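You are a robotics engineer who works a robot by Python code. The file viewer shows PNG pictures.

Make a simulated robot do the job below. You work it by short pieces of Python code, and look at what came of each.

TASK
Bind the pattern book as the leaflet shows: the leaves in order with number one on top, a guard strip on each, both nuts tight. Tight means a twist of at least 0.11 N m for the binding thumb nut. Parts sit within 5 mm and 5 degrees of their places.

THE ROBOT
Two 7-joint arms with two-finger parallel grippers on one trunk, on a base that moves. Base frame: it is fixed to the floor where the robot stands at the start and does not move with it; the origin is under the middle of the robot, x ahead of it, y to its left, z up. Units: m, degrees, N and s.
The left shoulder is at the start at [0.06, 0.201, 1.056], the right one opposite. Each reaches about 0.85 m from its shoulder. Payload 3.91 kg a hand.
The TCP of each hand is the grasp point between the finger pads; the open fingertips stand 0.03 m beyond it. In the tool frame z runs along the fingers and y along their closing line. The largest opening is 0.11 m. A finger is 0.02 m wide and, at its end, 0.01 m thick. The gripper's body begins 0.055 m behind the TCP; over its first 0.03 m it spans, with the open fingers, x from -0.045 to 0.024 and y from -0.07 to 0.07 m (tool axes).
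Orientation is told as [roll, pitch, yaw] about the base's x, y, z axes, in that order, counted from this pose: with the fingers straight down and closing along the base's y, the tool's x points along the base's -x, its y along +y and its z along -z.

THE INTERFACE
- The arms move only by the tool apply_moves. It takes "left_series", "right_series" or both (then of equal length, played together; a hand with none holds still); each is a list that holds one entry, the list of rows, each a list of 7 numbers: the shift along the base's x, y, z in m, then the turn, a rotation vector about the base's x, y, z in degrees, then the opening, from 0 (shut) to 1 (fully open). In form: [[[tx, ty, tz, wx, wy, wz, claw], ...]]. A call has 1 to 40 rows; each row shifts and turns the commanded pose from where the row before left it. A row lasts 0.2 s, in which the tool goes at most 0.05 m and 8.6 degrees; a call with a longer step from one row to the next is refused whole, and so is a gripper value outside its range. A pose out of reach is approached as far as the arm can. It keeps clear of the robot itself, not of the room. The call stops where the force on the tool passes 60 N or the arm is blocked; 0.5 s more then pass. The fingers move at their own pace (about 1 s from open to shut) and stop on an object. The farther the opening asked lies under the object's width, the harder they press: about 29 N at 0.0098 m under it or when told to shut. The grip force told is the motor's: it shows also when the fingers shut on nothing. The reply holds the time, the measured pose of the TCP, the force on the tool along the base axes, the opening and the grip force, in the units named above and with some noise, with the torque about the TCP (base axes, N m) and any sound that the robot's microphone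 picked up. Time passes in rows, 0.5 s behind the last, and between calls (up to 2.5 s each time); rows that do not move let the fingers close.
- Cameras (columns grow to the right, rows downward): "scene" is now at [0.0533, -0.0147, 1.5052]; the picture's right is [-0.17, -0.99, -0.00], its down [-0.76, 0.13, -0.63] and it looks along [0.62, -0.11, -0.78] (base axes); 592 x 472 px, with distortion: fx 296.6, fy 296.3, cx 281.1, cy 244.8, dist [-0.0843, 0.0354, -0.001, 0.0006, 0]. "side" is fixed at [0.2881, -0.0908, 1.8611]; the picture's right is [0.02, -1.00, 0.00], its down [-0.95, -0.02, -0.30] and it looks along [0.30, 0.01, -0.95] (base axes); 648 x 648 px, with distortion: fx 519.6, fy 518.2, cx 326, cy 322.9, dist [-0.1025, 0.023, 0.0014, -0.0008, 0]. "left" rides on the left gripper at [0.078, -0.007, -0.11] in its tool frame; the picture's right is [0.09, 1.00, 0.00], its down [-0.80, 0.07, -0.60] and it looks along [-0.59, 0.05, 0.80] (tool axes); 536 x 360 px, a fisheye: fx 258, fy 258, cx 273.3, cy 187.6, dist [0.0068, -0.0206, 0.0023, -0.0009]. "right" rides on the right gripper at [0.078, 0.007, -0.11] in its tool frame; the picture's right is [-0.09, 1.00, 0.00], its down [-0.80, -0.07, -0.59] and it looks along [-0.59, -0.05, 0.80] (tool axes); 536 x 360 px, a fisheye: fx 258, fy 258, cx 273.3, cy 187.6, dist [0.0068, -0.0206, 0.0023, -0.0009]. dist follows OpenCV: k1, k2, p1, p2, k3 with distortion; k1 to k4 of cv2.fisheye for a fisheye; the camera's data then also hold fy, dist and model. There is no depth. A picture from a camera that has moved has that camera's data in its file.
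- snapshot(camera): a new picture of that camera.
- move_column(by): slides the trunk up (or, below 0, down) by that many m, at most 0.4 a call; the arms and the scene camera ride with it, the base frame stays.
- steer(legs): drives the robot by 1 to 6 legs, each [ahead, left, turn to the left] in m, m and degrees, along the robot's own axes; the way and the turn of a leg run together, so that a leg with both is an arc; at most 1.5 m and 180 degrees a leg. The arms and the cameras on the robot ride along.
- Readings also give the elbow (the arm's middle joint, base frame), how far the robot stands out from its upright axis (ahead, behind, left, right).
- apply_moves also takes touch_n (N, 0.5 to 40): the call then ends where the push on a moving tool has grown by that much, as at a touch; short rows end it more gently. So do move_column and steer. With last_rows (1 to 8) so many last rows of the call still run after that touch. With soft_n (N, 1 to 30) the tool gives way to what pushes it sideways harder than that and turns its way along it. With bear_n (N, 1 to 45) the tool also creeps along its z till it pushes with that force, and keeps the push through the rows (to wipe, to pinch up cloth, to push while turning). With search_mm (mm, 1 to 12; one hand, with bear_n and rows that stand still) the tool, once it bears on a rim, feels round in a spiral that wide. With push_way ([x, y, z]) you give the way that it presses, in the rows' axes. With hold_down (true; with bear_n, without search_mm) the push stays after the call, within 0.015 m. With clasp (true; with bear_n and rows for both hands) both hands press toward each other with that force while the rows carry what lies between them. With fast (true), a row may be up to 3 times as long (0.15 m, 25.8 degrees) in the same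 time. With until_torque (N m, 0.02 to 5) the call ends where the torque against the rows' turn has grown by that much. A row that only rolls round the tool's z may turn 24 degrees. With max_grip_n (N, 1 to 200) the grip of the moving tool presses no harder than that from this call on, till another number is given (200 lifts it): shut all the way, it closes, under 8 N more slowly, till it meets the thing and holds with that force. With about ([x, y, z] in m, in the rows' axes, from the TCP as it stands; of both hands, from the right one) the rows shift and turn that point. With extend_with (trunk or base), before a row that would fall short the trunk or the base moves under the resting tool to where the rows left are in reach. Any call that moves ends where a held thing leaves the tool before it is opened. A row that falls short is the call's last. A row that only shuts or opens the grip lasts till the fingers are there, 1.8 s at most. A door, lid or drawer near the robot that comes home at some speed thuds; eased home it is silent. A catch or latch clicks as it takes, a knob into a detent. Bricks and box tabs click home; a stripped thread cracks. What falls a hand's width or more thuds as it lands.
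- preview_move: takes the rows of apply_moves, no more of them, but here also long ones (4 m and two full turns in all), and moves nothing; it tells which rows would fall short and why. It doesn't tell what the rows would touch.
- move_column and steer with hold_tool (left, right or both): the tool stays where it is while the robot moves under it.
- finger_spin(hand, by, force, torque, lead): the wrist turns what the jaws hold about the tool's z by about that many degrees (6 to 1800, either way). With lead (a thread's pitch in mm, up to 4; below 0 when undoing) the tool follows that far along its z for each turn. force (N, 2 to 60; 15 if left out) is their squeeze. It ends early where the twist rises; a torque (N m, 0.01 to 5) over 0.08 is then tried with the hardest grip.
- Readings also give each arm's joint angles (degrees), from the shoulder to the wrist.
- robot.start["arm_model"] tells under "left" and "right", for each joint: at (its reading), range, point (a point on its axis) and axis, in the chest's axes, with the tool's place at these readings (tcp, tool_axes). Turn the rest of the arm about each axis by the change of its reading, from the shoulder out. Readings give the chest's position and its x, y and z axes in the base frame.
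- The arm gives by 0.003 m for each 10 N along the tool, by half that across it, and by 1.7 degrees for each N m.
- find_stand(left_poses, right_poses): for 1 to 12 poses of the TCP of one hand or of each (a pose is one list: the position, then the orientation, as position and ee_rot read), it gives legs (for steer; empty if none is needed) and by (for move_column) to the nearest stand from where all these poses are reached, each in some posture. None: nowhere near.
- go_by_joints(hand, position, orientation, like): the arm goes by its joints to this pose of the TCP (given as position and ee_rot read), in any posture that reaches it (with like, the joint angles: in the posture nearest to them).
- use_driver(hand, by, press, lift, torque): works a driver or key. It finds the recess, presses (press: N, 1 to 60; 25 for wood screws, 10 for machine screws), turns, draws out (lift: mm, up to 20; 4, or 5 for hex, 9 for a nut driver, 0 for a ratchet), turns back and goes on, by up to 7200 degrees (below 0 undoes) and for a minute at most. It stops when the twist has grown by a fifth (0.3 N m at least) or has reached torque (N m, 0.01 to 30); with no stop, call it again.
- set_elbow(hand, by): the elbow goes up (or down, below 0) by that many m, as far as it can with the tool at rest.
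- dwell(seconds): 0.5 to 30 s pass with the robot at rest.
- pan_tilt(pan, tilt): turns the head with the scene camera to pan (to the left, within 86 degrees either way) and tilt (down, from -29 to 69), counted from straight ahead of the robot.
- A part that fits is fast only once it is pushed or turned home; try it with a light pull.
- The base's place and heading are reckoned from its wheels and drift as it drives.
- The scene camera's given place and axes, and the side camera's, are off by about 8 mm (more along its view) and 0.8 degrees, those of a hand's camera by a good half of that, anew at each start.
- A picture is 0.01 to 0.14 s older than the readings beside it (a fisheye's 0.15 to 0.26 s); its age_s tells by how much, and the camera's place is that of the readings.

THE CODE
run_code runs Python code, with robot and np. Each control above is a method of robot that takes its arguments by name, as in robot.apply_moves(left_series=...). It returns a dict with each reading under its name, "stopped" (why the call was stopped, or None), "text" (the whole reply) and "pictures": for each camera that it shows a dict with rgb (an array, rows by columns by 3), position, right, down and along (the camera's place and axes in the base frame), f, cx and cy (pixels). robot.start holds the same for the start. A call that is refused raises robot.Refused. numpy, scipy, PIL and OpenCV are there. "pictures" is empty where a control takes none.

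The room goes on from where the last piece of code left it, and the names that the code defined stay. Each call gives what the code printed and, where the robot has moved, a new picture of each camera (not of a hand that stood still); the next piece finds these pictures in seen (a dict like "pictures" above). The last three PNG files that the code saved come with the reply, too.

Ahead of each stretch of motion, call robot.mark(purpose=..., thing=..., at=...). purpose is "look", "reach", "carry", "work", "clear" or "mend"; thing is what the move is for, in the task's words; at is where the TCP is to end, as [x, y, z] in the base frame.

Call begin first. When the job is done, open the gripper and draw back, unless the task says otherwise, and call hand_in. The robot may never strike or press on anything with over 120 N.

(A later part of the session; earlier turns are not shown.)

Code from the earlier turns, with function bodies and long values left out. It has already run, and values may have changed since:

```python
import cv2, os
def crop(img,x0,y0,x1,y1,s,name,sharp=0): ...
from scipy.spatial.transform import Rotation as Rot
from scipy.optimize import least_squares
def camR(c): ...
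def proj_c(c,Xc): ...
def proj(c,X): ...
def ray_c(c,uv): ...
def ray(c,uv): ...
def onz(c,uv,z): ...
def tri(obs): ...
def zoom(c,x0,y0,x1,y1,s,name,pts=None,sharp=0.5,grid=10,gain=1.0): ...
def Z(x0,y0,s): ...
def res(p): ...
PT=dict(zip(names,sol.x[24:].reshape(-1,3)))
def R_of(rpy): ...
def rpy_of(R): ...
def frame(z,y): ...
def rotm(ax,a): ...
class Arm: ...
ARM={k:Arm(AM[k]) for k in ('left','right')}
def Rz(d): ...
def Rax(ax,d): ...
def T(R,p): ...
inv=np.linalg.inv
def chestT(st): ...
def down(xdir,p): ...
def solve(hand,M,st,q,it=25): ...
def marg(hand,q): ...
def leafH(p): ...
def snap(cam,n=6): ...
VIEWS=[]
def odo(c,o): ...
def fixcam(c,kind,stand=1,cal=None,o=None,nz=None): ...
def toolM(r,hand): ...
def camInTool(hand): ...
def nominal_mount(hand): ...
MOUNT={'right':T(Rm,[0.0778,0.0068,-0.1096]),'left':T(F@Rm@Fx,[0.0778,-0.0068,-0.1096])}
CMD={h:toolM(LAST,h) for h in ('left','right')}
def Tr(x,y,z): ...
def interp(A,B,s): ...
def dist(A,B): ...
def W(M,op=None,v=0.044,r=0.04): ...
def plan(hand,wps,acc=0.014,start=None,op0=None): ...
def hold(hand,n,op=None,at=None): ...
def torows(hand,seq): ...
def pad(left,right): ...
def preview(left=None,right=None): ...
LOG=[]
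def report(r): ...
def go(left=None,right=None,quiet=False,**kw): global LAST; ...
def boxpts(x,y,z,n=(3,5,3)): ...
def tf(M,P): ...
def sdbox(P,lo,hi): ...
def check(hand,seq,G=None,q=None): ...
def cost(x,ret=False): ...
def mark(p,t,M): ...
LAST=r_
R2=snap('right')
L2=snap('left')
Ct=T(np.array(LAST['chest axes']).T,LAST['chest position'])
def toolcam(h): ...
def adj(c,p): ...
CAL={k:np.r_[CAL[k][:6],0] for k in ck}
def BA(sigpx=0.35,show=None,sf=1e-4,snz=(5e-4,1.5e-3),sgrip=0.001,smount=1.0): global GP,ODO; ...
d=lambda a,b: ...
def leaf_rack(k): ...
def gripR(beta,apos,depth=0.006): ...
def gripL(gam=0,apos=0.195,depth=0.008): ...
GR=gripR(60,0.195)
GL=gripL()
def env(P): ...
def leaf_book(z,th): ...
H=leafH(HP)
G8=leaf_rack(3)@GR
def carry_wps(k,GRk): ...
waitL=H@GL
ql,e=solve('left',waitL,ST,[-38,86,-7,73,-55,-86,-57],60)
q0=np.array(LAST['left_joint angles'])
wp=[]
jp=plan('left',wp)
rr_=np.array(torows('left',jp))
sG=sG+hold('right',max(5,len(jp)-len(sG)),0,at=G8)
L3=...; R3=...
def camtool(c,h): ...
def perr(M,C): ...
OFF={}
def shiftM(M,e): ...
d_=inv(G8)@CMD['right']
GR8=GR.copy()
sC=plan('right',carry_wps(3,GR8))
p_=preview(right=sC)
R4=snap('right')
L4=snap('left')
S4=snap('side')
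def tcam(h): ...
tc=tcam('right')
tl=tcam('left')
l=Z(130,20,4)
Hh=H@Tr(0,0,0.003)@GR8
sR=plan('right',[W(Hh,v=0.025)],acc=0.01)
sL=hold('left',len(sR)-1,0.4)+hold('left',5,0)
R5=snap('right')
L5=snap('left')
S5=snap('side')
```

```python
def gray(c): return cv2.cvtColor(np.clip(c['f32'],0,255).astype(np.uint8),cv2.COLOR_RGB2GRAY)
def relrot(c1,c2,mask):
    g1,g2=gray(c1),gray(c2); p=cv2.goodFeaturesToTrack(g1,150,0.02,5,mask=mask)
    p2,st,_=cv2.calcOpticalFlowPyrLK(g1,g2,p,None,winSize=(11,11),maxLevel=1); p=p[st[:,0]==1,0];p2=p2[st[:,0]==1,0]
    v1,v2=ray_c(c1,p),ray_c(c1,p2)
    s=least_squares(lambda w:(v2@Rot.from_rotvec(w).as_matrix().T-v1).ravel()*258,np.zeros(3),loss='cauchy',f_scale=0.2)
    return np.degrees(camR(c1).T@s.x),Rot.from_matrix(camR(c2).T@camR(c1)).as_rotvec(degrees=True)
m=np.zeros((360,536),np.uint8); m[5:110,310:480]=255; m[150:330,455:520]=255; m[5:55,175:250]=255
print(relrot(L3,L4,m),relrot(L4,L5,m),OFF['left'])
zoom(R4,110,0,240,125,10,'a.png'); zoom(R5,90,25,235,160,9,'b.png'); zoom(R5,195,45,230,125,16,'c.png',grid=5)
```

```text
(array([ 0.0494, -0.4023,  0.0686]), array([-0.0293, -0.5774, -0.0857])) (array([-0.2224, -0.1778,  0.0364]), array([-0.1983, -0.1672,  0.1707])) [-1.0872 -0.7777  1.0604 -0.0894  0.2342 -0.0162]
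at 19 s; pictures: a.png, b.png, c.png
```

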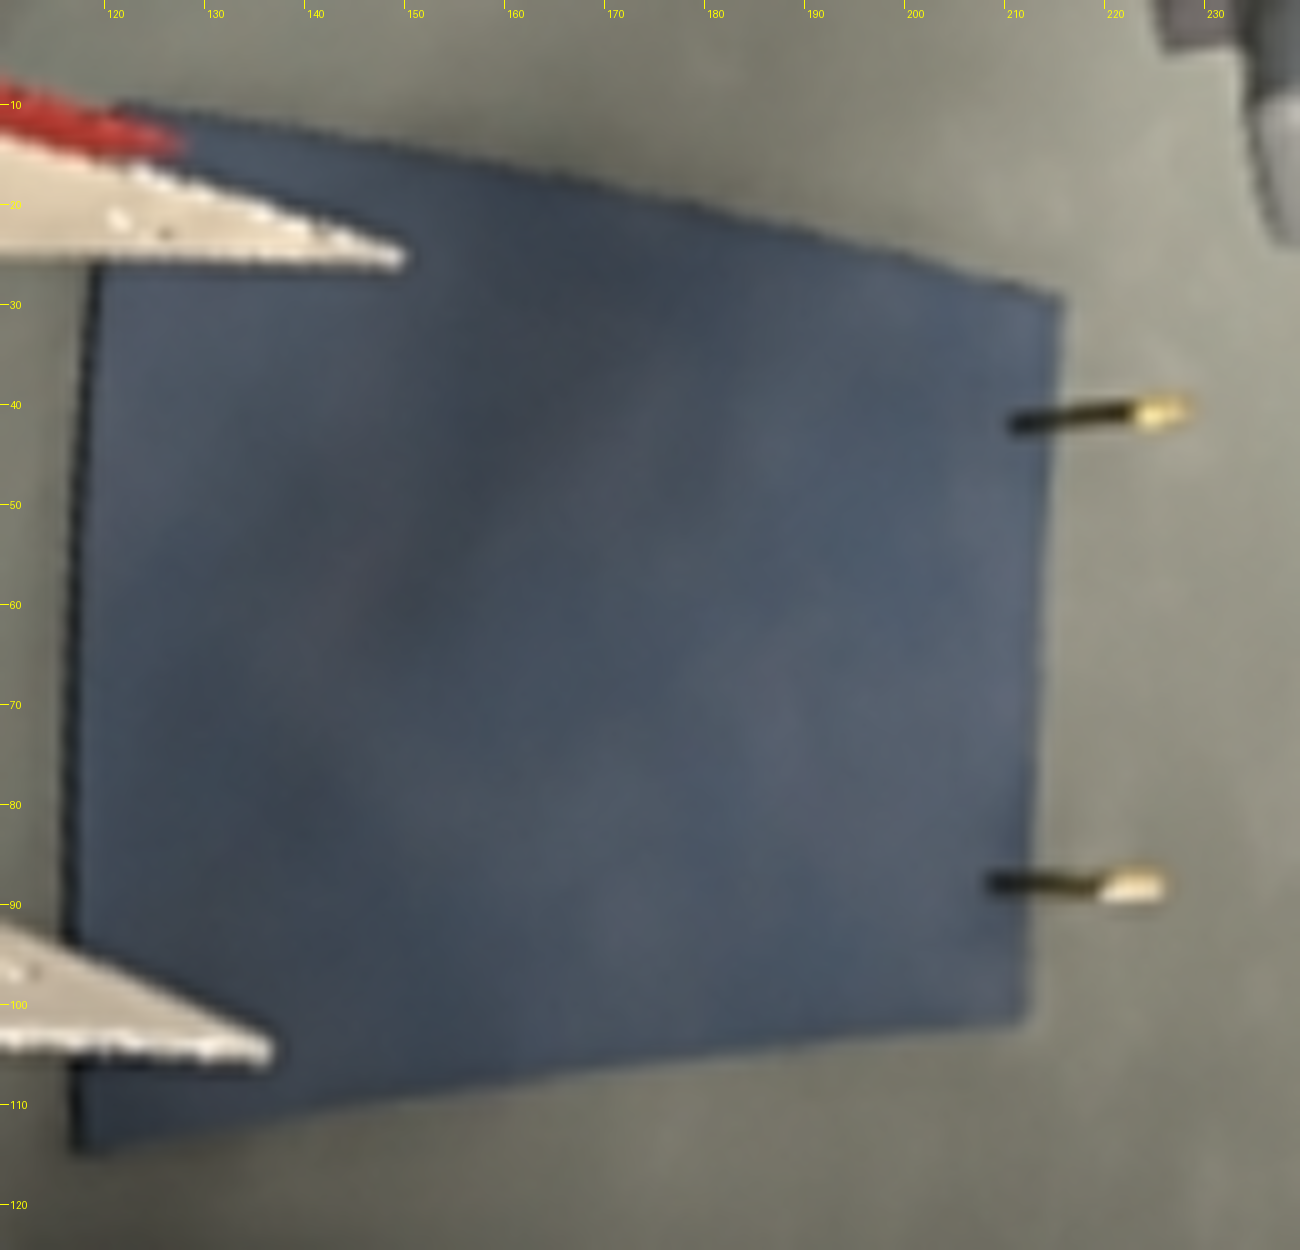

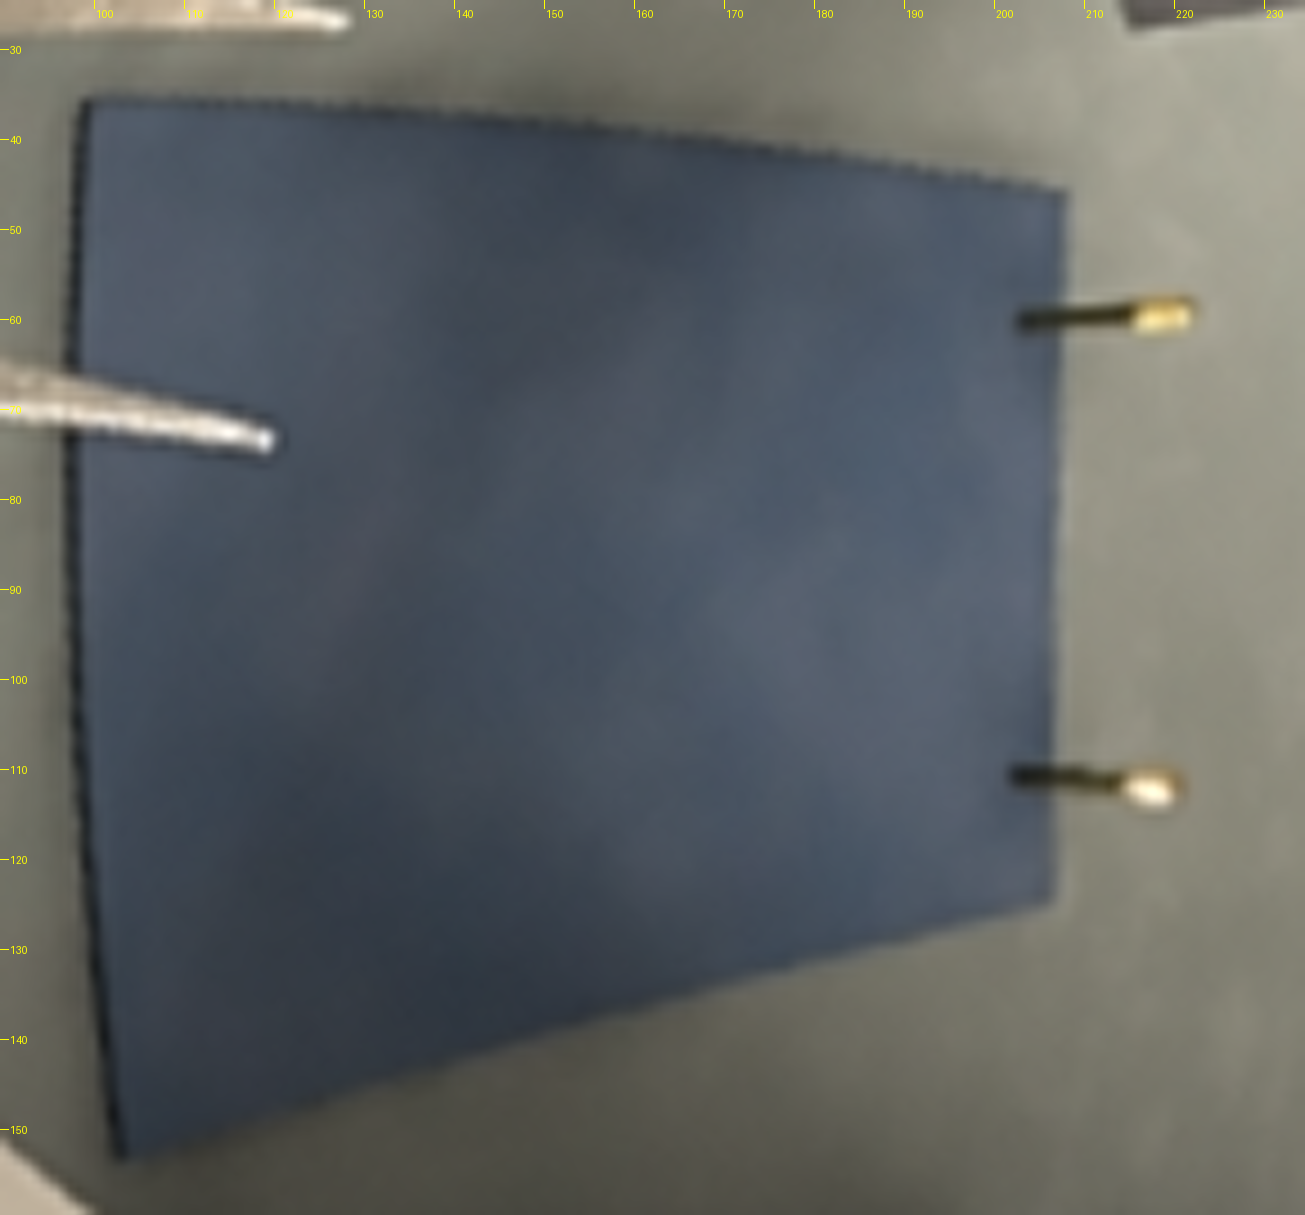

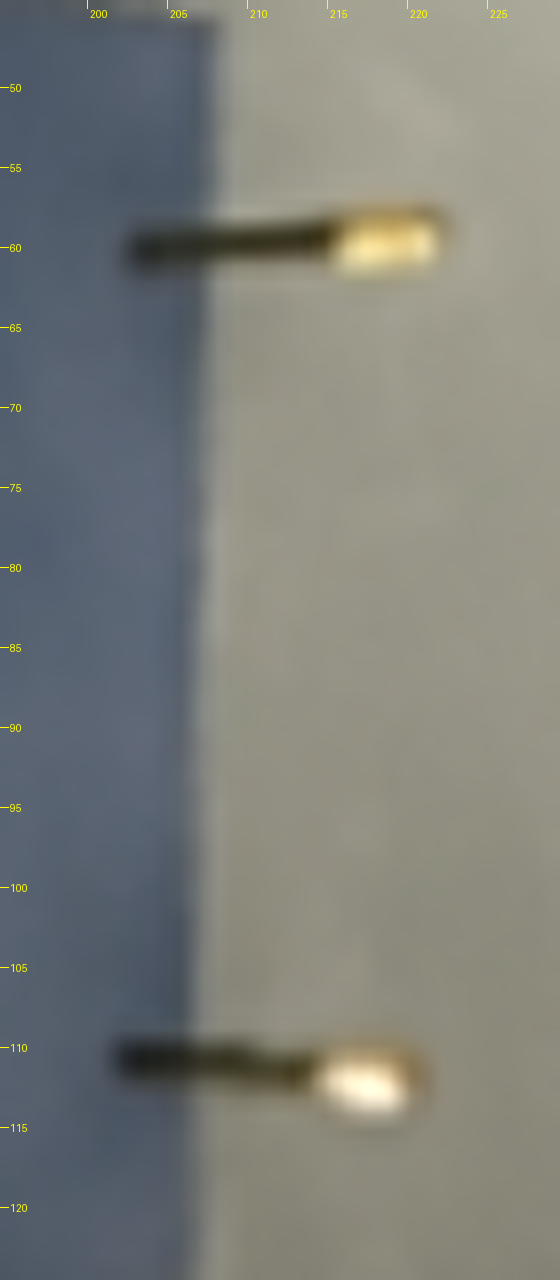

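```python
a=Z(110,0,10); b=Z(90,25,9)
VIEWS.append(dict(cam=R4,kind='right',stand=1,obs={'bkNL':a(1065,297),'bkFL':a(1028,1025),'bkFR':a(80,1156),'pNb':a(1017,424),'pFb':a(994,883),'pNt':a(1185,410),'pFt':a(1165,887)}))
VIEWS.append(dict(cam=R5,kind='right',stand=1,obs={'bkNL':b(1069,190),'bkFL':b(1056,903),'bkFR':b(123,1161),'bkNR':b(88,96),'pNb':b(1023,321),'pFb':b(1016,775),'pNt':b(1194,313),'pFt':b(1183,790)}))
BA(show=('bk','p','s0','s1'))
PN,PF=PT['pNt'].copy(),PT['pFt'].copy()
v=PT['bkNR']-PT['bkNL']+PT['bkFR']-PT['bkFL']; psi=np.arctan2(v[0],-v[1]); print('book yaw',np.degrees(psi),np.degrees(np.arctan2(*(PF-PN)[[1,0]])))
bA=np.array([np.sin(psi),-np.cos(psi),0]); bB=np.array([np.cos(psi),np.sin(psi),0]); PC=(PN+PF)/2
def Tv(v): return Tr(*v)
hoverL=Tv(bA*0.025)@leaf_book(0.817,12)@GL
def left_down(GLk,target):
    mid=target.copy(); mid[:3,3]+=[-0.003,0.012,0.085]
    return plan('left',[W(mid,v=0.04,r=0.05),W(target,v=0.025)])
sL=left_down(GL,hoverL); check('left',sL,GL)
sy_=Rz(0.8)@np.array([0,-1.,0])
SOFF=0.014
def strip_grasp(c,ztop): return down(sy_,np.r_[c[:2]-sy_[:2]*SOFF,ztop-0.0045+0.03])
S0c=(PT['s0L']+PT['s0R'])/2; Gs=strip_grasp(S0c,0.7777); print(Gs)
def to_strip(Gs,h=0.035):
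    back=CMD['right']@Tr(0,0,-0.065)
    over=Tr(0,0,0.16)@Gs; over[1,3]+=0.0
    mid=interp(back,over,0.55); mid[2,3]=max(mid[2,3],1.04)
    return plan('right',[W(back,0.24,v=0.035,r=0.025),W(mid,0.26,r=0.08),W(Tr(0,0,0.11)@Gs,0.27,r=0.05),W(Tr(0,0,h)@Gs,0.27,v=0.03)],op0=0.24)
sR=hold('right',2,0.24)+to_strip(Gs); q,o=check('right',sR); print(o[:,0].round(3))
print([ (env(tf(M,boxpts((-0.01,0.01),(-0.025,0.025),(-0.05,0.03))))[0]).round(3) for M,_ in sR])
sL=hold('left',5)+sL
preview(left=sL,right=sR)
```

```text
chi2 202.73331166255838 dof 280 5
side [-2.7 -0.1  2. ] [ 0.18 -0.34 -0.04] f% 0.0 sd [2.1 2.4 1.8] [0.14 0.14 0.13]
scene [ 0.1  6.1 -5.3] [-0.51 -0.05  0.68] f% -0.0 sd [2.  2.2 1.7] [0.16 0.15 0.13]
left [ 1.6  1.3 -6.5] [0.3  0.38 0.35] f% -0.0 sd [0.4 0.8 1.1] [0.13 0.12 0.08]
right [  0.7   5.4 -10. ] [ 0.27 -0.06  0.26] f% -0.0 sd [0.4 0.8 1. ] [0.09 0.09 0.08]
odo [1.3134 0.4145] 0.5717976283418176 grip [-0.5269 -0.4054  1.1078 -1.0245]
0 side rms 0.17 nz [-0. -0.  0.] [ 0.01 -0.01 -0.  ] []
1 scene rms 0.18 nz [ 0.   0.1 -0. ] [-0.02 -0.    0.02] []
2 left rms 0.29 nz [ 0.1 -0.1  0.1] [-0.04 -0.02 -0.02] [('trayNL', [-0.2, 1.1])]
3 right rms 0.27 nz [-0.1  0.4 -0.3] [ 0.08 -0.07 -0.05] [('pFt', [1.0, 0.4])]
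4 right rms 0.21 nz [0.2 0.3 0.2] [ 0.05 -0.06  0.05] []
5 left rms 0.23 nz [-0.2  0.2 -0. ] [0.06 0.05 0.05] []
6 right rms 0.19 nz [ 0.2 -0.2  0.1] [-0.01  0.05 -0.08] []
7 left rms 0.2 nz [-0.1  0.  -0.1] [ 0.    0.03 -0.01] []
8 right rms 0.38 nz [-0.8  0.3 -0.2] [-0.03  0.18  0.18] [('bkNL', [-1.0, -0.1])]
9 right rms 0.19 nz [ 0.3 -0.4 -0. ] [-0.06 -0.09 -0.07] []
s0L [ 0.5124 -0.3159  0.7791] [0.9 1.1 1.3]
s0R [ 0.5136 -0.4176  0.7789] [1.  1.3 1.3]
s1L [ 0.5512 -0.3161  0.779 ] [0.9 1.1 1.3]
s1R [ 0.5527 -0.4168  0.7789] [1.  1.3 1.3]
bkNL [0.4939 0.2574 0.7656] [0.9 1.2 1.1]
bkNR [0.5367 0.0221 0.7652] [0.7 0.9 1. ]
bkFL [0.6519 0.2867 0.7654] [1.  1.4 1.1]
pNb [0.5266 0.2487 0.7671] [0.9 1.2 1.2]
pFb [0.6244 0.2662 0.767 ] [0.9 1.4 1.3]
pNt [0.5276 0.2494 0.8097] [0.9 1.2 1.1]
pFt [0.625  0.267  0.8095] [0.9 1.3 1.1]
bkFR [0.6946 0.0504 0.7658] [0.9 1.  1.1]
book yaw 10.272988667302636 10.27389172534346
left 12 rows; body clearance rack/table/leaflet [0.003 0.023 0.27 ] leaf [0.032 0.053 0.099] ik err 0.0 margin 27.0 q end [-55.  90.  -1.  90.   5. -74. -90.]
[[ 0.014  -0.9999  0.      0.5128]
 [-0.9999 -0.014   0.     -0.3528]
 [ 0.     -0.     -1.      0.8032]
 [ 0.      0.      0.      1.    ]]
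right 21 rows; body clearance rack/table/leaflet [0.04  0.132 0.156] leaf [9. 9. 9.] ik err 0.0 margin 9.0 q end [  76.   13.  -21.  130.   22.   19. -145.]
[0.057 0.057 0.06  0.068 0.078 0.084 0.087 0.091 0.095 0.1   0.105 0.105 0.103 0.094 0.081 0.065 0.052 0.04  0.04  0.04  0.04 ]
[np.float64(0.073), np.float64(0.073), np.float64(0.073), np.float64(0.076), np.float64(0.085), np.float64(0.088), np.float64(0.084), np.float64(0.079), np.float64(0.075), np.float64(0.071), np.float64(0.067), np.float64(0.058), np.float64(0.044), np.float64(0.025), np.float64(0.012), np.float64(0.033), np.float64(0.057), np.float64(0.072), np.float64(0.075), np.float64(0.075), np.float64(0.075)]
every row is in reach
at 19 s; pictures: scene, side
```

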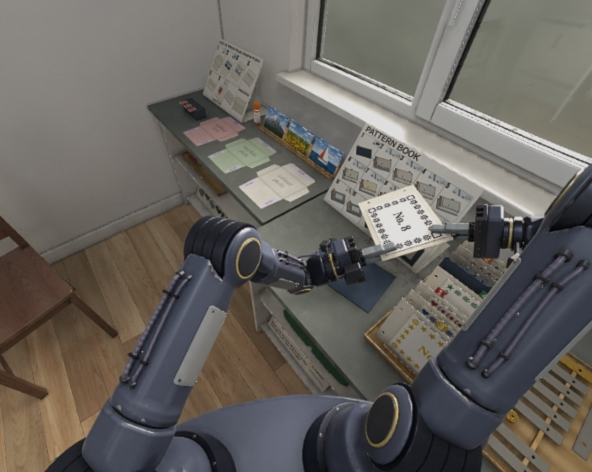

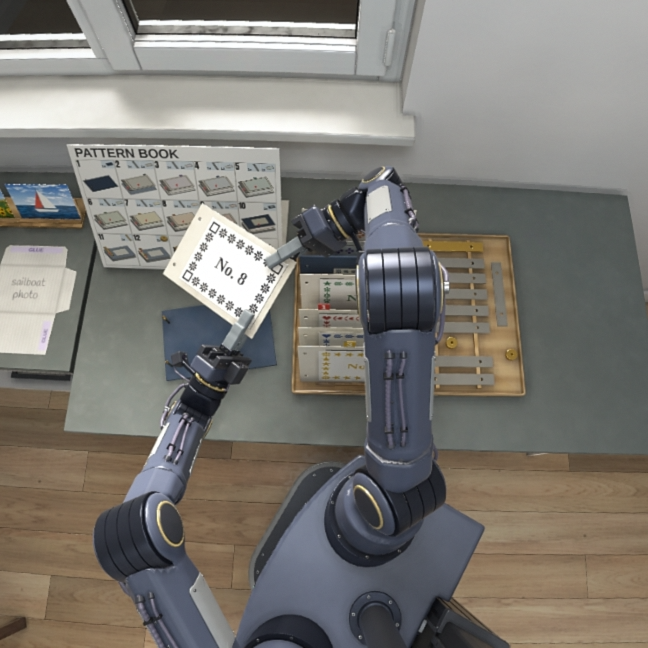

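```python
ZT=0.7625; ZS=0.779
FING=boxpts((-0.01,0.01),(-0.027,0.027),(-0.05,0.03))
def hover_leaf(z=0.820,th=12): return Tv(bA*0.019-bB*0.008)@leaf_book(z,th)
hoverL=hover_leaf()@GL
sL=left_down(GL,hoverL); check('left',sL,GL)
S0c=(PT['s0L']+PT['s0R'])/2; Gs=strip_grasp(S0c,ZS)
def to_strip(Gs,h=0.03,start=None,op=0.27):
    st=CMD['right'] if start is None else start
    back=st@Tr(0,0,-0.065)
    over=Tr(0,0,0.2)@Gs
    return plan('right',[W(back,0.24,v=0.035,r=0.025),W(over,op,r=0.09),W(Tr(0,0,h)@Gs,op,v=0.04)],op0=0.24,start=st)
sR=hold('right',2,0.24)+to_strip(Gs); q,o=check('right',sR)
print(np.array([env(tf(M,FING))[0] for M,_ in sR]).round(3))
sL=hold('left',5)+sL
p_=preview(left=sL,right=sR)
if 'every row' in p_['text'] and min(env(tf(M,FING))[0] for M,_ in sR)>0.025:
    mark('reach','guard strip',sR[-1][0])
    go(left=sL,right=sR)
    R6=snap('right');L6=snap('left');S6=snap('side')
    zoom(R6,130,0,420,225,4,'a.png')
    zoom(S6,140,270,320,420,7,'b.png')
    zoom(L6,130,0,420,235,4,'c.png')
```

```text
left 12 rows; body clearance rack/table/leaflet [0.012 0.025 0.279] leaf [0.036 0.055 0.099] ik err 0.0 margin 27.0 q end [-54.  89.  -1.  93.   4. -76. -90.]
right 23 rows; body clearance rack/table/leaflet [0.04  0.127 0.155] leaf [9. 9. 9.] ik err 0.0 margin 10.0 q end [  73.   14.  -24.  130.   26.   18. -149.]
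[0.071 0.071 0.071 0.074 0.083 0.085 0.081 0.075 0.069 0.064 0.06  0.056 0.052 0.048 0.048 0.052 0.061 0.069 0.075 0.075 0.075 0.075 0.075]
every row is in reach
left [0.5386, 0.0364, 0.8593] err mm [ 1.1 -1.7 -1.5] deg [ 0.21 -0.06 -0.45] F [0.3, -0.1, 0.8] T [-0.04, 0.02, -0.01] open 0.0027 29.4 q [-49, 89, 3, 93, 1, -76, -94]
right [0.5139, -0.3534, 0.8317] err mm [ 1.1 -0.6 -2.8] deg [0.2 0.  0.2] F [-0.4, 0.5, -0.8] T [-0.03, -0.01, 0.03] open 0.0299 0.1 q [55, 19, -46, 130, 46, 23, -167]
t 25.0 chest [0.081, -0.1556, 1.0553] stopped: None ["left joints allow a turn about the tool's z of: [100.0, -330.0]", "right joints allow a turn about the tool's z of: [360.0, -70.0]"]
at 25 s; pictures: scene, right, left, side, a.png, b.png, c.png
```

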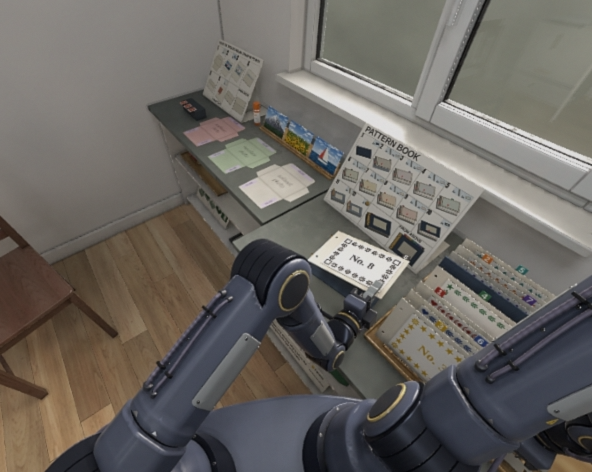

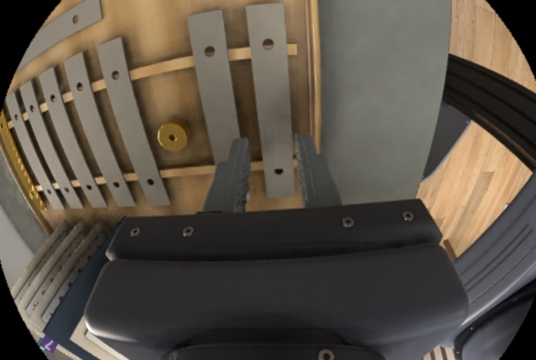

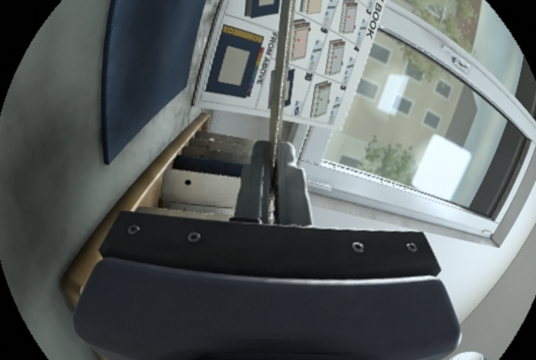

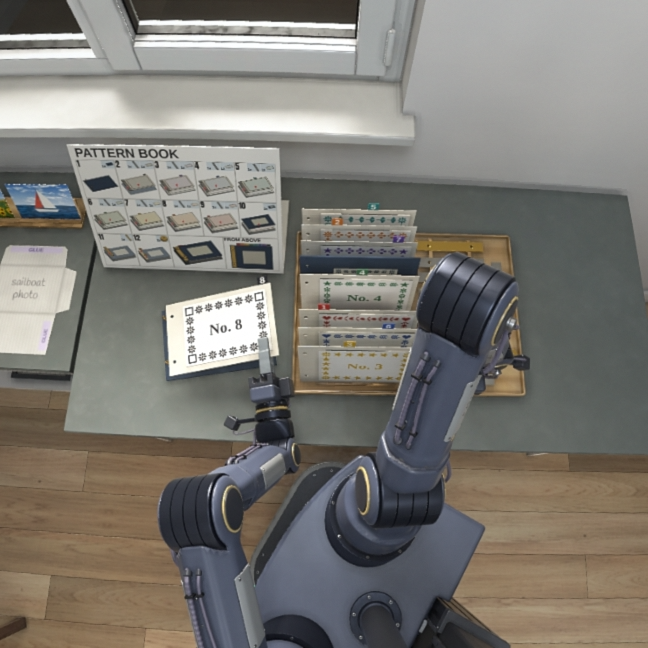

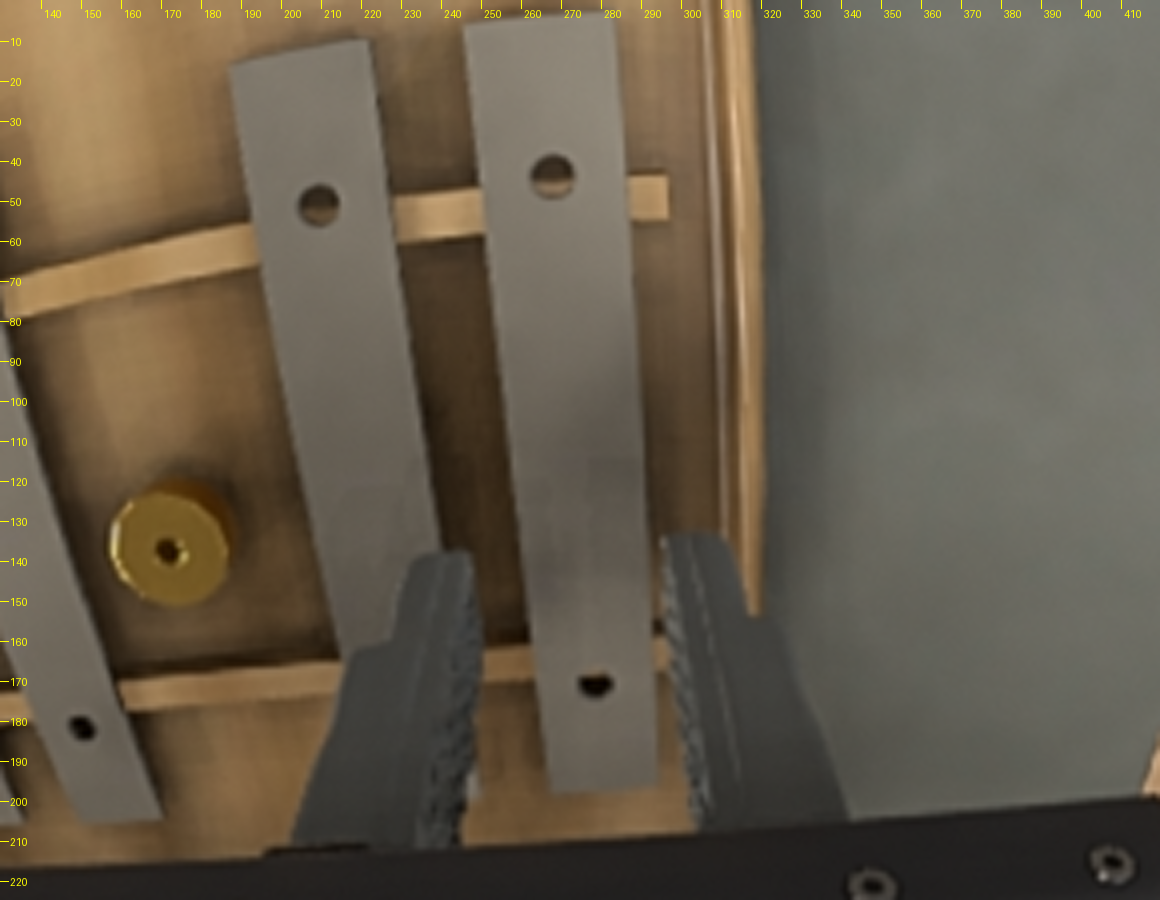

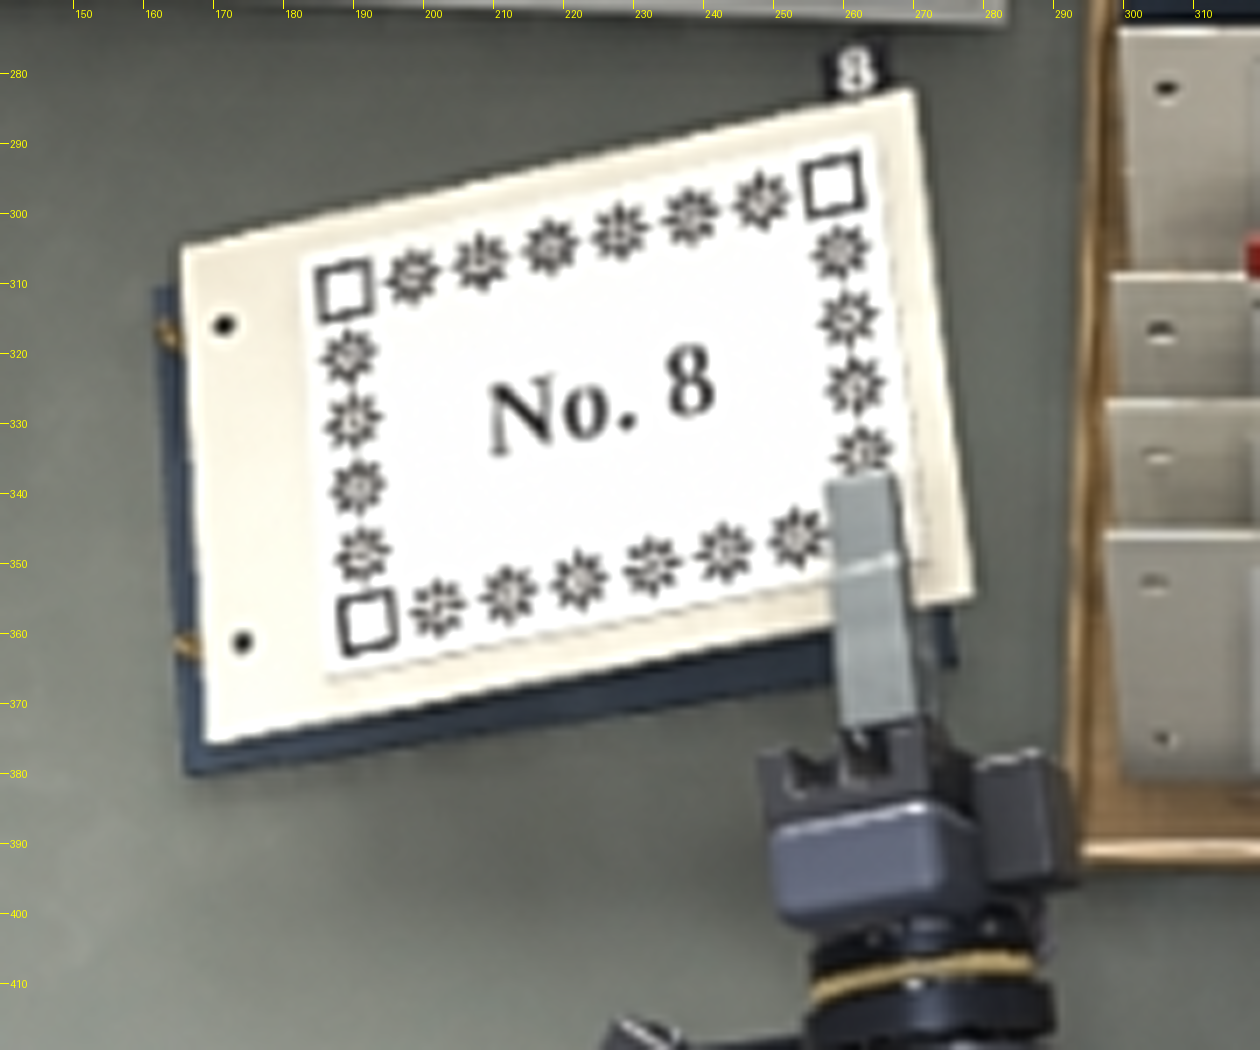

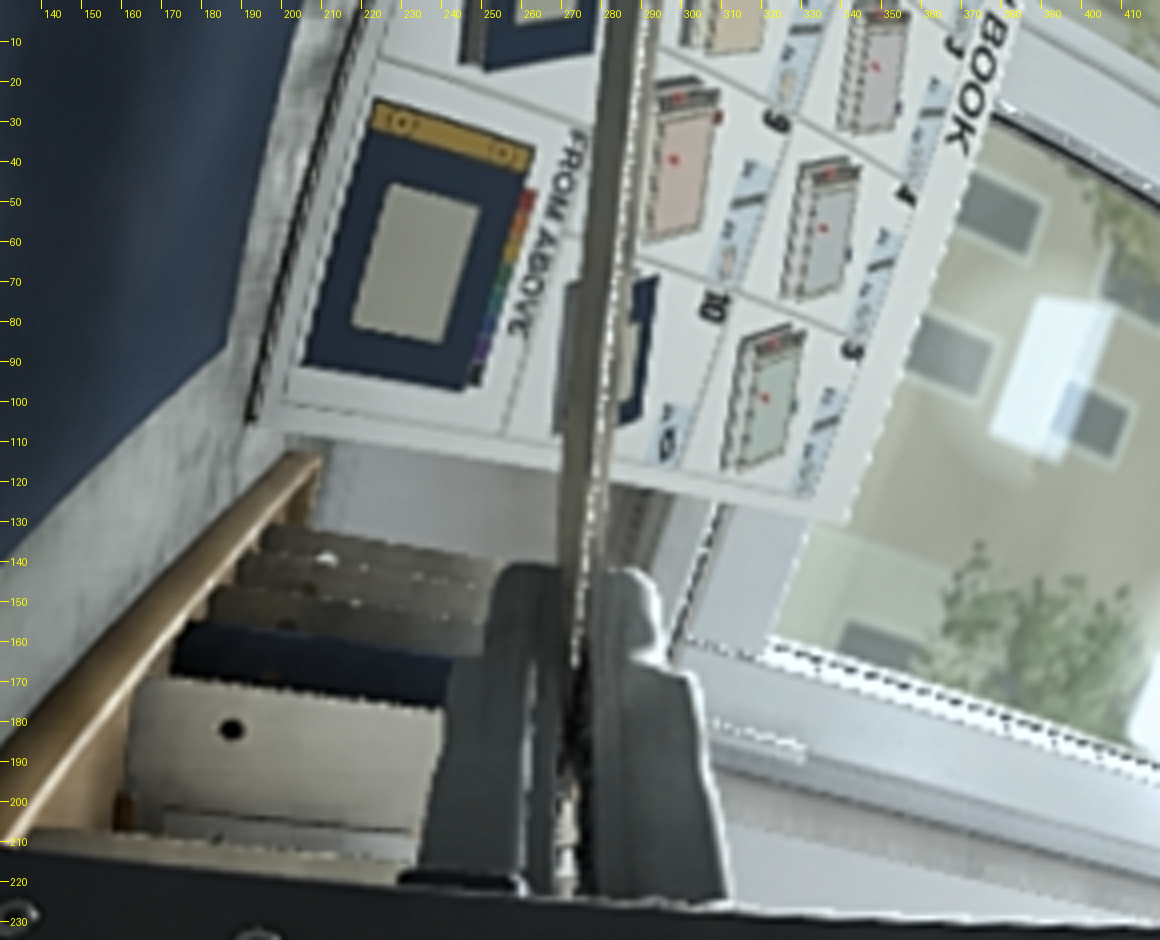

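```python
a=Z(130,0,4)
zoom(R6,0,0,180,225,6,'a.png')
def holefit(c,uv,r=6,dark=True,it=3):
    """centre of a round hole from its rim: radial gradient peaks, then an ellipse"""
    from scipy.ndimage import map_coordinates
    img=c['f32']; uv=np.array(uv,float); ang=np.linspace(0,2*np.pi,48,endpoint=False); rs=np.linspace(0.3*r,1.7*r,43)
    for _ in range(it):
        X=uv[0]+np.cos(ang)[:,None]*rs; Y=uv[1]+np.sin(ang)[:,None]*rs
        prof=np.stack([map_coordinates(img[:,:,k],[Y,X],order=3,mode='nearest') for k in range(3)],-1)
        bg=np.median(prof[:,-6:],axis=1,keepdims=True); d=np.linalg.norm(prof-bg,axis=-1); P=[];w=[]
        for i in range(len(ang)):
            g=-np.gradient(d[i]); g[:2]=0; g[-3:]=0
            pk=[j for j in range(1,len(g)-1) if g[j]>=g[j-1] and g[j]>g[j+1] and g[j]>0.4*g.max()]
            if not pk: continue
            j=pk[-1]; o=0.5*(g[j-1]-g[j+1])/(g[j-1]-2*g[j]+g[j+1]-1e-9); rr=rs[j]+o*(rs[1]-rs[0]); P.append(uv+rr*np.array([np.cos(ang[i]),np.sin(ang[i])])); w.append(g[j])
        P=np.array(P); w=np.minimum(1,np.array(w)/np.median(w))
        def f(p):
            D=P-p[:2]; t=np.arctan2(D[:,1],D[:,0]); return np.r_[w*(np.hypot(*D.T)-p[2]-p[3]*np.cos(2*t)-p[4]*np.sin(2*t)),0.3*p[3:]]
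        s=least_squares(f,np.r_[uv,r,0,0],loss='cauchy',f_scale=0.2); uv=s.x[:2]
    return uv,s.x[2]+np.hypot(s.x[3],s.x[4]),np.median(np.abs(s.fun))
o6={}
for n,uv,r in (('s0R',a(553,177),5.5),('s1R',a(319,205),5),('s0L',a(595,684),4),('s2L',a(83,727),3.2),('s2R',(115,75),4),('nutA',a(170,549),14)):
    h_=holefit(R6,uv,r); print(n,np.round(uv,1),h_); o6[n]=tuple(h_[0]) if n!='nutA' else a(170,549)
print(perr(camtool(R6,'right'),CMD['right']),perr(camtool(L6,'left'),CMD['left']))
```

```text
s0R [267.9  43.9] (array([267.677,  44.013]), np.float64(5.774047969810697), np.float64(0.0648385173274755))
s1R [209.4  50.9] (array([209.3149,  51.073 ]), np.float64(5.384166361924768), np.float64(0.06157794561492209))
s0L [278.4 170.6] (array([278.6178, 171.0105]), np.float64(4.079874932869368), np.float64(0.12702403332208095))
s2L [150.4 181.4] (array([150.0325, 181.5826]), np.float64(3.3731489077320913), np.float64(0.08573628463703778))
s2R [115  75] (array([115.1398,  74.898 ]), np.float64(4.522598712634825), np.float64(0.0481917916924055))
nutA [172.1 136.9] (array([171.5573, 136.8388]), np.float64(15.037152192403674), np.float64(0.13520764088988452))
[ 1.7887 -0.0247 -3.8971  0.1589  0.1405  0.0891] [-0.3393 -2.3854 -1.0976  0.1912  0.0031 -0.4677]
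at 25 s; pictures: a.png
```

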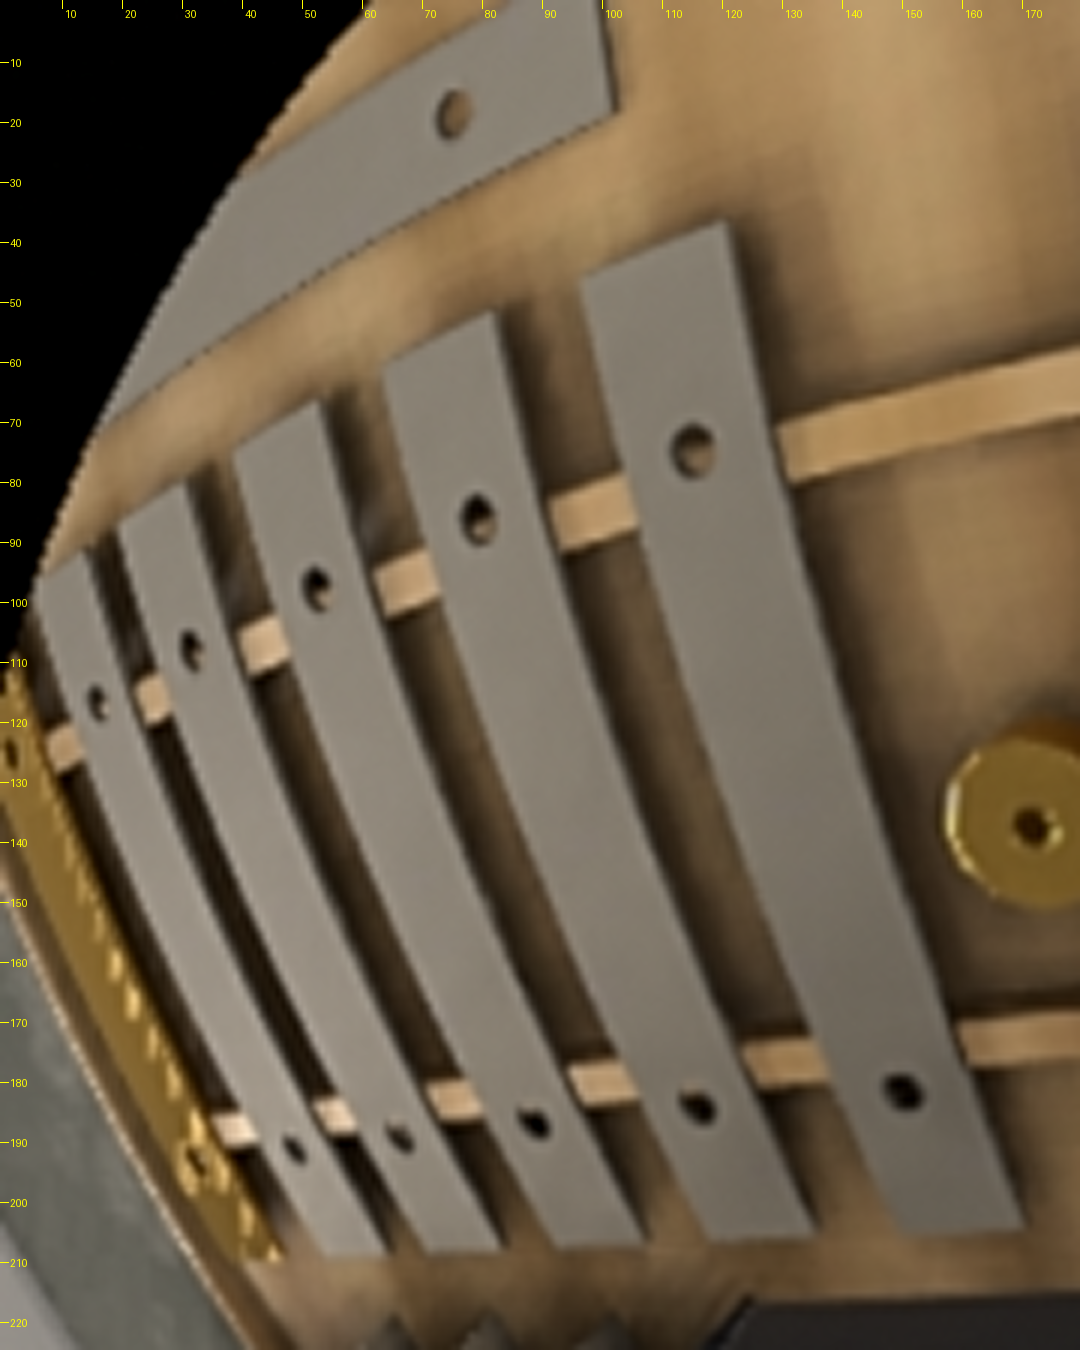

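```python
R6b=snap('right');L6b=snap('left')
print(perr(camtool(R6b,'right'),CMD['right']),perr(camtool(L6b,'left'),CMD['left']))
b=Z(0,0,6); sa=Z(400,225,7)
o6={}
for n,uv,r in (('s0R',a(553,177),5.5),('s1R',a(319,205),5),('s0L',a(595,684),4),('s2L',a(83,727),3.2),('s2R',(115,75),4),('s3R',b(478,519),3.5),('s4R',b(317,589),3),('fN',b(453,114),3.5),('s3L',b(698,1107),2.8),('s4L',b(533,1122),2.5)):
    h_=holefit(R6b,uv,r); print(n,np.round(uv,1),h_[0],holefit(R6,uv,r)[0]); o6[n]=tuple(h_[0])
o6.update({'nutA':a(170,549),'s5R':b(193,650),'s6R':b(98,703),'s5L':b(399,1136),'s6L':b(294,1147),'barL':b(197,1163)})
VIEWS[0]['obs'].update({'s3L':sa(223,593),'s4L':sa(217,478)})
VIEWS.append(dict(cam=R6b,kind='right',stand=1,obs=o6))
BA(show=('bk','p','s','bar','f','nut'))
```

```text
[ 1.7887 -0.0247 -3.8971  0.1589  0.1405  0.0891] [-0.3393 -2.3854 -1.0976  0.1912  0.0031 -0.4677]
s0R [267.9  43.9] [267.6594  44.0063] [267.677  44.013]
s1R [209.4  50.9] [209.3017  51.0861] [209.3149  51.073 ]
s0L [278.4 170.6] [278.4847 171.004 ] [278.6178 171.0105]
s2L [150.4 181.4] [150.0284 181.5829] [150.0325 181.5826]
s2R [115  75] [115.1398  74.9203] [115.1398  74.898 ]
s3R [79.2 86.1] [79.3435 86.5261] [79.3383 86.5183]
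s4R [52.4 97.8] [52.3837 98.0197] [52.3864 98.0308]
fN [75.1 18.6] [75.1602 18.6239] [75.1622 18.6308]
s3L [115.9 184.1] [116.0784 184.2853] [116.1305 184.3116]
s4L [ 88.4 186.6] [ 88.8319 187.0209] [ 88.8133 187.0182]
chi2 230.801265628874 dof 312 5
side [-1.3 -0.4 -0.2] [ 0.2  -0.24 -0.01] f% 0.0 sd [1.9 2.4 1.5] [0.14 0.13 0.13]
scene [ 1.3  5.8 -7.2] [-0.45  0.06  0.66] f% -0.0 sd [1.9 2.2 1.5] [0.16 0.15 0.13]
left [ 1.2  1.  -7.6] [0.29 0.24 0.3 ] f% -0.0 sd [0.4 0.8 1. ] [0.12 0.11 0.08]
right [  0.5   5.2 -11.3] [ 0.27 -0.12  0.25] f% -0.0 sd [0.4 0.7 0.9] [0.09 0.09 0.07]
odo [ 1.0912 -0.6321] 0.5523082898829323 grip [ 0.058  -0.3701  1.2724 -1.2931]
0 side rms 0.19 nz [-0. -0. -0.] [ 0.01 -0.01 -0.  ] []
1 scene rms 0.2 nz [ 0.   0.1 -0. ] [-0.02  0.    0.02] []
2 left rms 0.3 nz [ 0.2 -0.2  0.2] [-0.05 -0.04 -0.03] [('trayNL', [-0.2, 1.1])]
3 right rms 0.31 nz [-0.2  0.2 -0.1] [ 0.03 -0.05 -0.06] [('pFt', [1.0, 0.4])]
4 right rms 0.21 nz [0.3 0.2 0.4] [ 0.05 -0.08  0.03] []
5 left rms 0.24 nz [-0.2  0.1 -0.1] [0.06 0.05 0.04] []
6 right rms 0.19 nz [ 0.1 -0.6 -0. ] [-0.03  0.07 -0.1 ] []
7 left rms 0.22 nz [ 0.   0.1 -0.2] [ 0.01  0.02 -0.01] []
8 right rms 0.38 nz [-0.8  0.3 -0.2] [-0.01  0.18  0.18] [('bkNL', [-1.0, -0.0])]
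9 right rms 0.19 nz [ 0.4 -0.3  0.1] [-0.04 -0.09 -0.07] []
10 right rms 0.15 nz [-0.1  0.5 -0.6] [ 0.04 -0.    0.04] []
s0L [ 0.5122 -0.3178  0.7773] [0.5 0.9 0.9]
s0R [ 0.5133 -0.4184  0.7778] [0.5 0.9 1. ]
s1L [ 0.5509 -0.3172  0.7778] [0.7 0.9 1. ]
s1R [ 0.5522 -0.4179  0.7778] [0.6 0.9 1. ]
s2L [ 0.6281 -0.3162  0.7776] [0.6 0.9 1. ]
s2R [ 0.6291 -0.416   0.7778] [0.7 0.9 1. ]
s3R [ 0.6691 -0.4163  0.7778] [0.8 0.9 1. ]
s4R [ 0.7083 -0.4157  0.7778] [0.9 0.9 1. ]
s5R [ 0.7471 -0.4153  0.7776] [1.  0.9 1. ]
s6R [ 0.7843 -0.4146  0.7777] [1.  0.9 1. ]
barR [ 0.8247 -0.4147  0.7792] [1.3 1.2 1.4]
fF [ 0.7663 -0.4742  0.7691] [1.3 1.3 1.5]
fN [ 0.6658 -0.4761  0.769 ] [1.1 1.  1.4]
nutA [ 0.5932 -0.3572  0.7785] [0.6 0.9 1.1]
nutB [ 0.5703 -0.4888  0.7786] [1.  1.2 1.3]
bkNL [0.4932 0.2578 0.7652] [0.8 1.1 1. ]
bkNR [0.5361 0.0218 0.7647] [0.7 0.9 1. ]
bkFL [0.6516 0.2874 0.7649] [0.9 1.3 1. ]
pNb [0.5259 0.249  0.7668] [0.8 1.1 1.1]
pFb [0.624  0.2668 0.7665] [0.9 1.4 1.2]
pNt [0.5269 0.2497 0.8095] [0.8 1.2 1. ]
pFt [0.6246 0.2675 0.8093] [0.9 1.3 1.1]
bkFR [0.6944 0.0503 0.7652] [0.8 0.9 1. ]
s6L [ 0.7834 -0.315   0.7776] [0.7 0.9 1. ]
s5L [ 0.746  -0.3157  0.7778] [0.7 0.9 1. ]
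barL [ 0.824  -0.3145  0.7792] [0.9 0.9 1.2]
s3L [ 0.6682 -0.3161  0.7777] [0.7 0.9 1. ]
s4L [ 0.7072 -0.3156  0.7777] [0.8 0.9 1. ]
at 25 s; pictures: none, as the robot has not moved
```

```python
def truemount(h):
    c=tcam(h); return T(camR(c).T,c['position'])
def tool_from_cam(c,h): return T(camR(c).T,c['position'])@inv(truemount(h))
def avgM(Ms): return T(Rot.from_matrix([M[:3,:3] for M in Ms]).mean().as_matrix(),np.mean([M[:3,3] for M in Ms],0))
def rebase(h,c=None,M=None):
    if M is None: M=avgM([toolM(LAST,h)]+([camtool(c,h)] if c is not None else []))
    print(h,'rebase',perr(M,CMD[h]).round(2)); CMD[h]=M
rebase('right',M=tool_from_cam(VIEWS[-1]['fit'],'right'))
ZS=0.7777
def strip_pose(L,R_,zt,below=0.0045):
    x=(R_-L)*[1,1,0]; x/=np.linalg.norm(x); c=(L+R_)/2
    return down(x,np.r_[c[:2]-x[:2]*SOFF,zt-below+0.03])
Gs=strip_pose(PT['s0L'],PT['s0R'],ZS); print(perr(Gs,CMD['right']))
print('width',np.linalg.norm(np.diff(onz(VIEWS[-1]['fit'],[a(483,240),a(629,228)],ZS),axis=0)),'ends',onz(VIEWS[-1]['fit'],[a(465,25),a(612,12),a(552,792),a(657,790)],ZS))
mark('reach','guard strip',Gs)
go(right=plan('right',[W(Gs,0.27,v=0.012)],acc=0.006)+hold('right',1,0,at=Gs))
R7=snap('right'); zoom(R7,160,0,380,225,5,'a.png')
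```

```text
right rebase [ 1.93  0.12 -3.1   0.19  0.12  0.12]
[ -2.1567  -1.4503 -28.2037  -0.1941  -0.1203  -0.3283]
width 0.024128731581985925 ends [[ 0.5251 -0.4457  0.7777]
 [ 0.502  -0.446   0.7777]
 [ 0.5232 -0.2913  0.7777]
 [ 0.5002 -0.2903  0.7777]]
left [0.5386, 0.0363, 0.8592] err mm [ 1.1 -1.8 -1.6] deg [ 0.21 -0.06 -0.45] F [-1.1, 0.2, -0.3] T [-0.04, 0.03, -0.01] open 0.0027 28.7 q [-49, 89, 3, 93, 1, -76, -94]
right [0.5106, -0.3542, 0.8037] err mm [-2.  -0.1  0.5] deg [-0.2  -0.3   0.01] F [0.9, -0.4, -0.3] T [0.01, 0.01, 0.02] open 0.0227 29.0 q [72, 21, -27, 130, 50, 15, -172]
t 27.1 chest [0.081, -0.1557, 1.0552] stopped: None ["right joints allow a turn about the tool's z of: [360.0, -100.0]"]
at 27 s; pictures: scene, right, side, a.png
```

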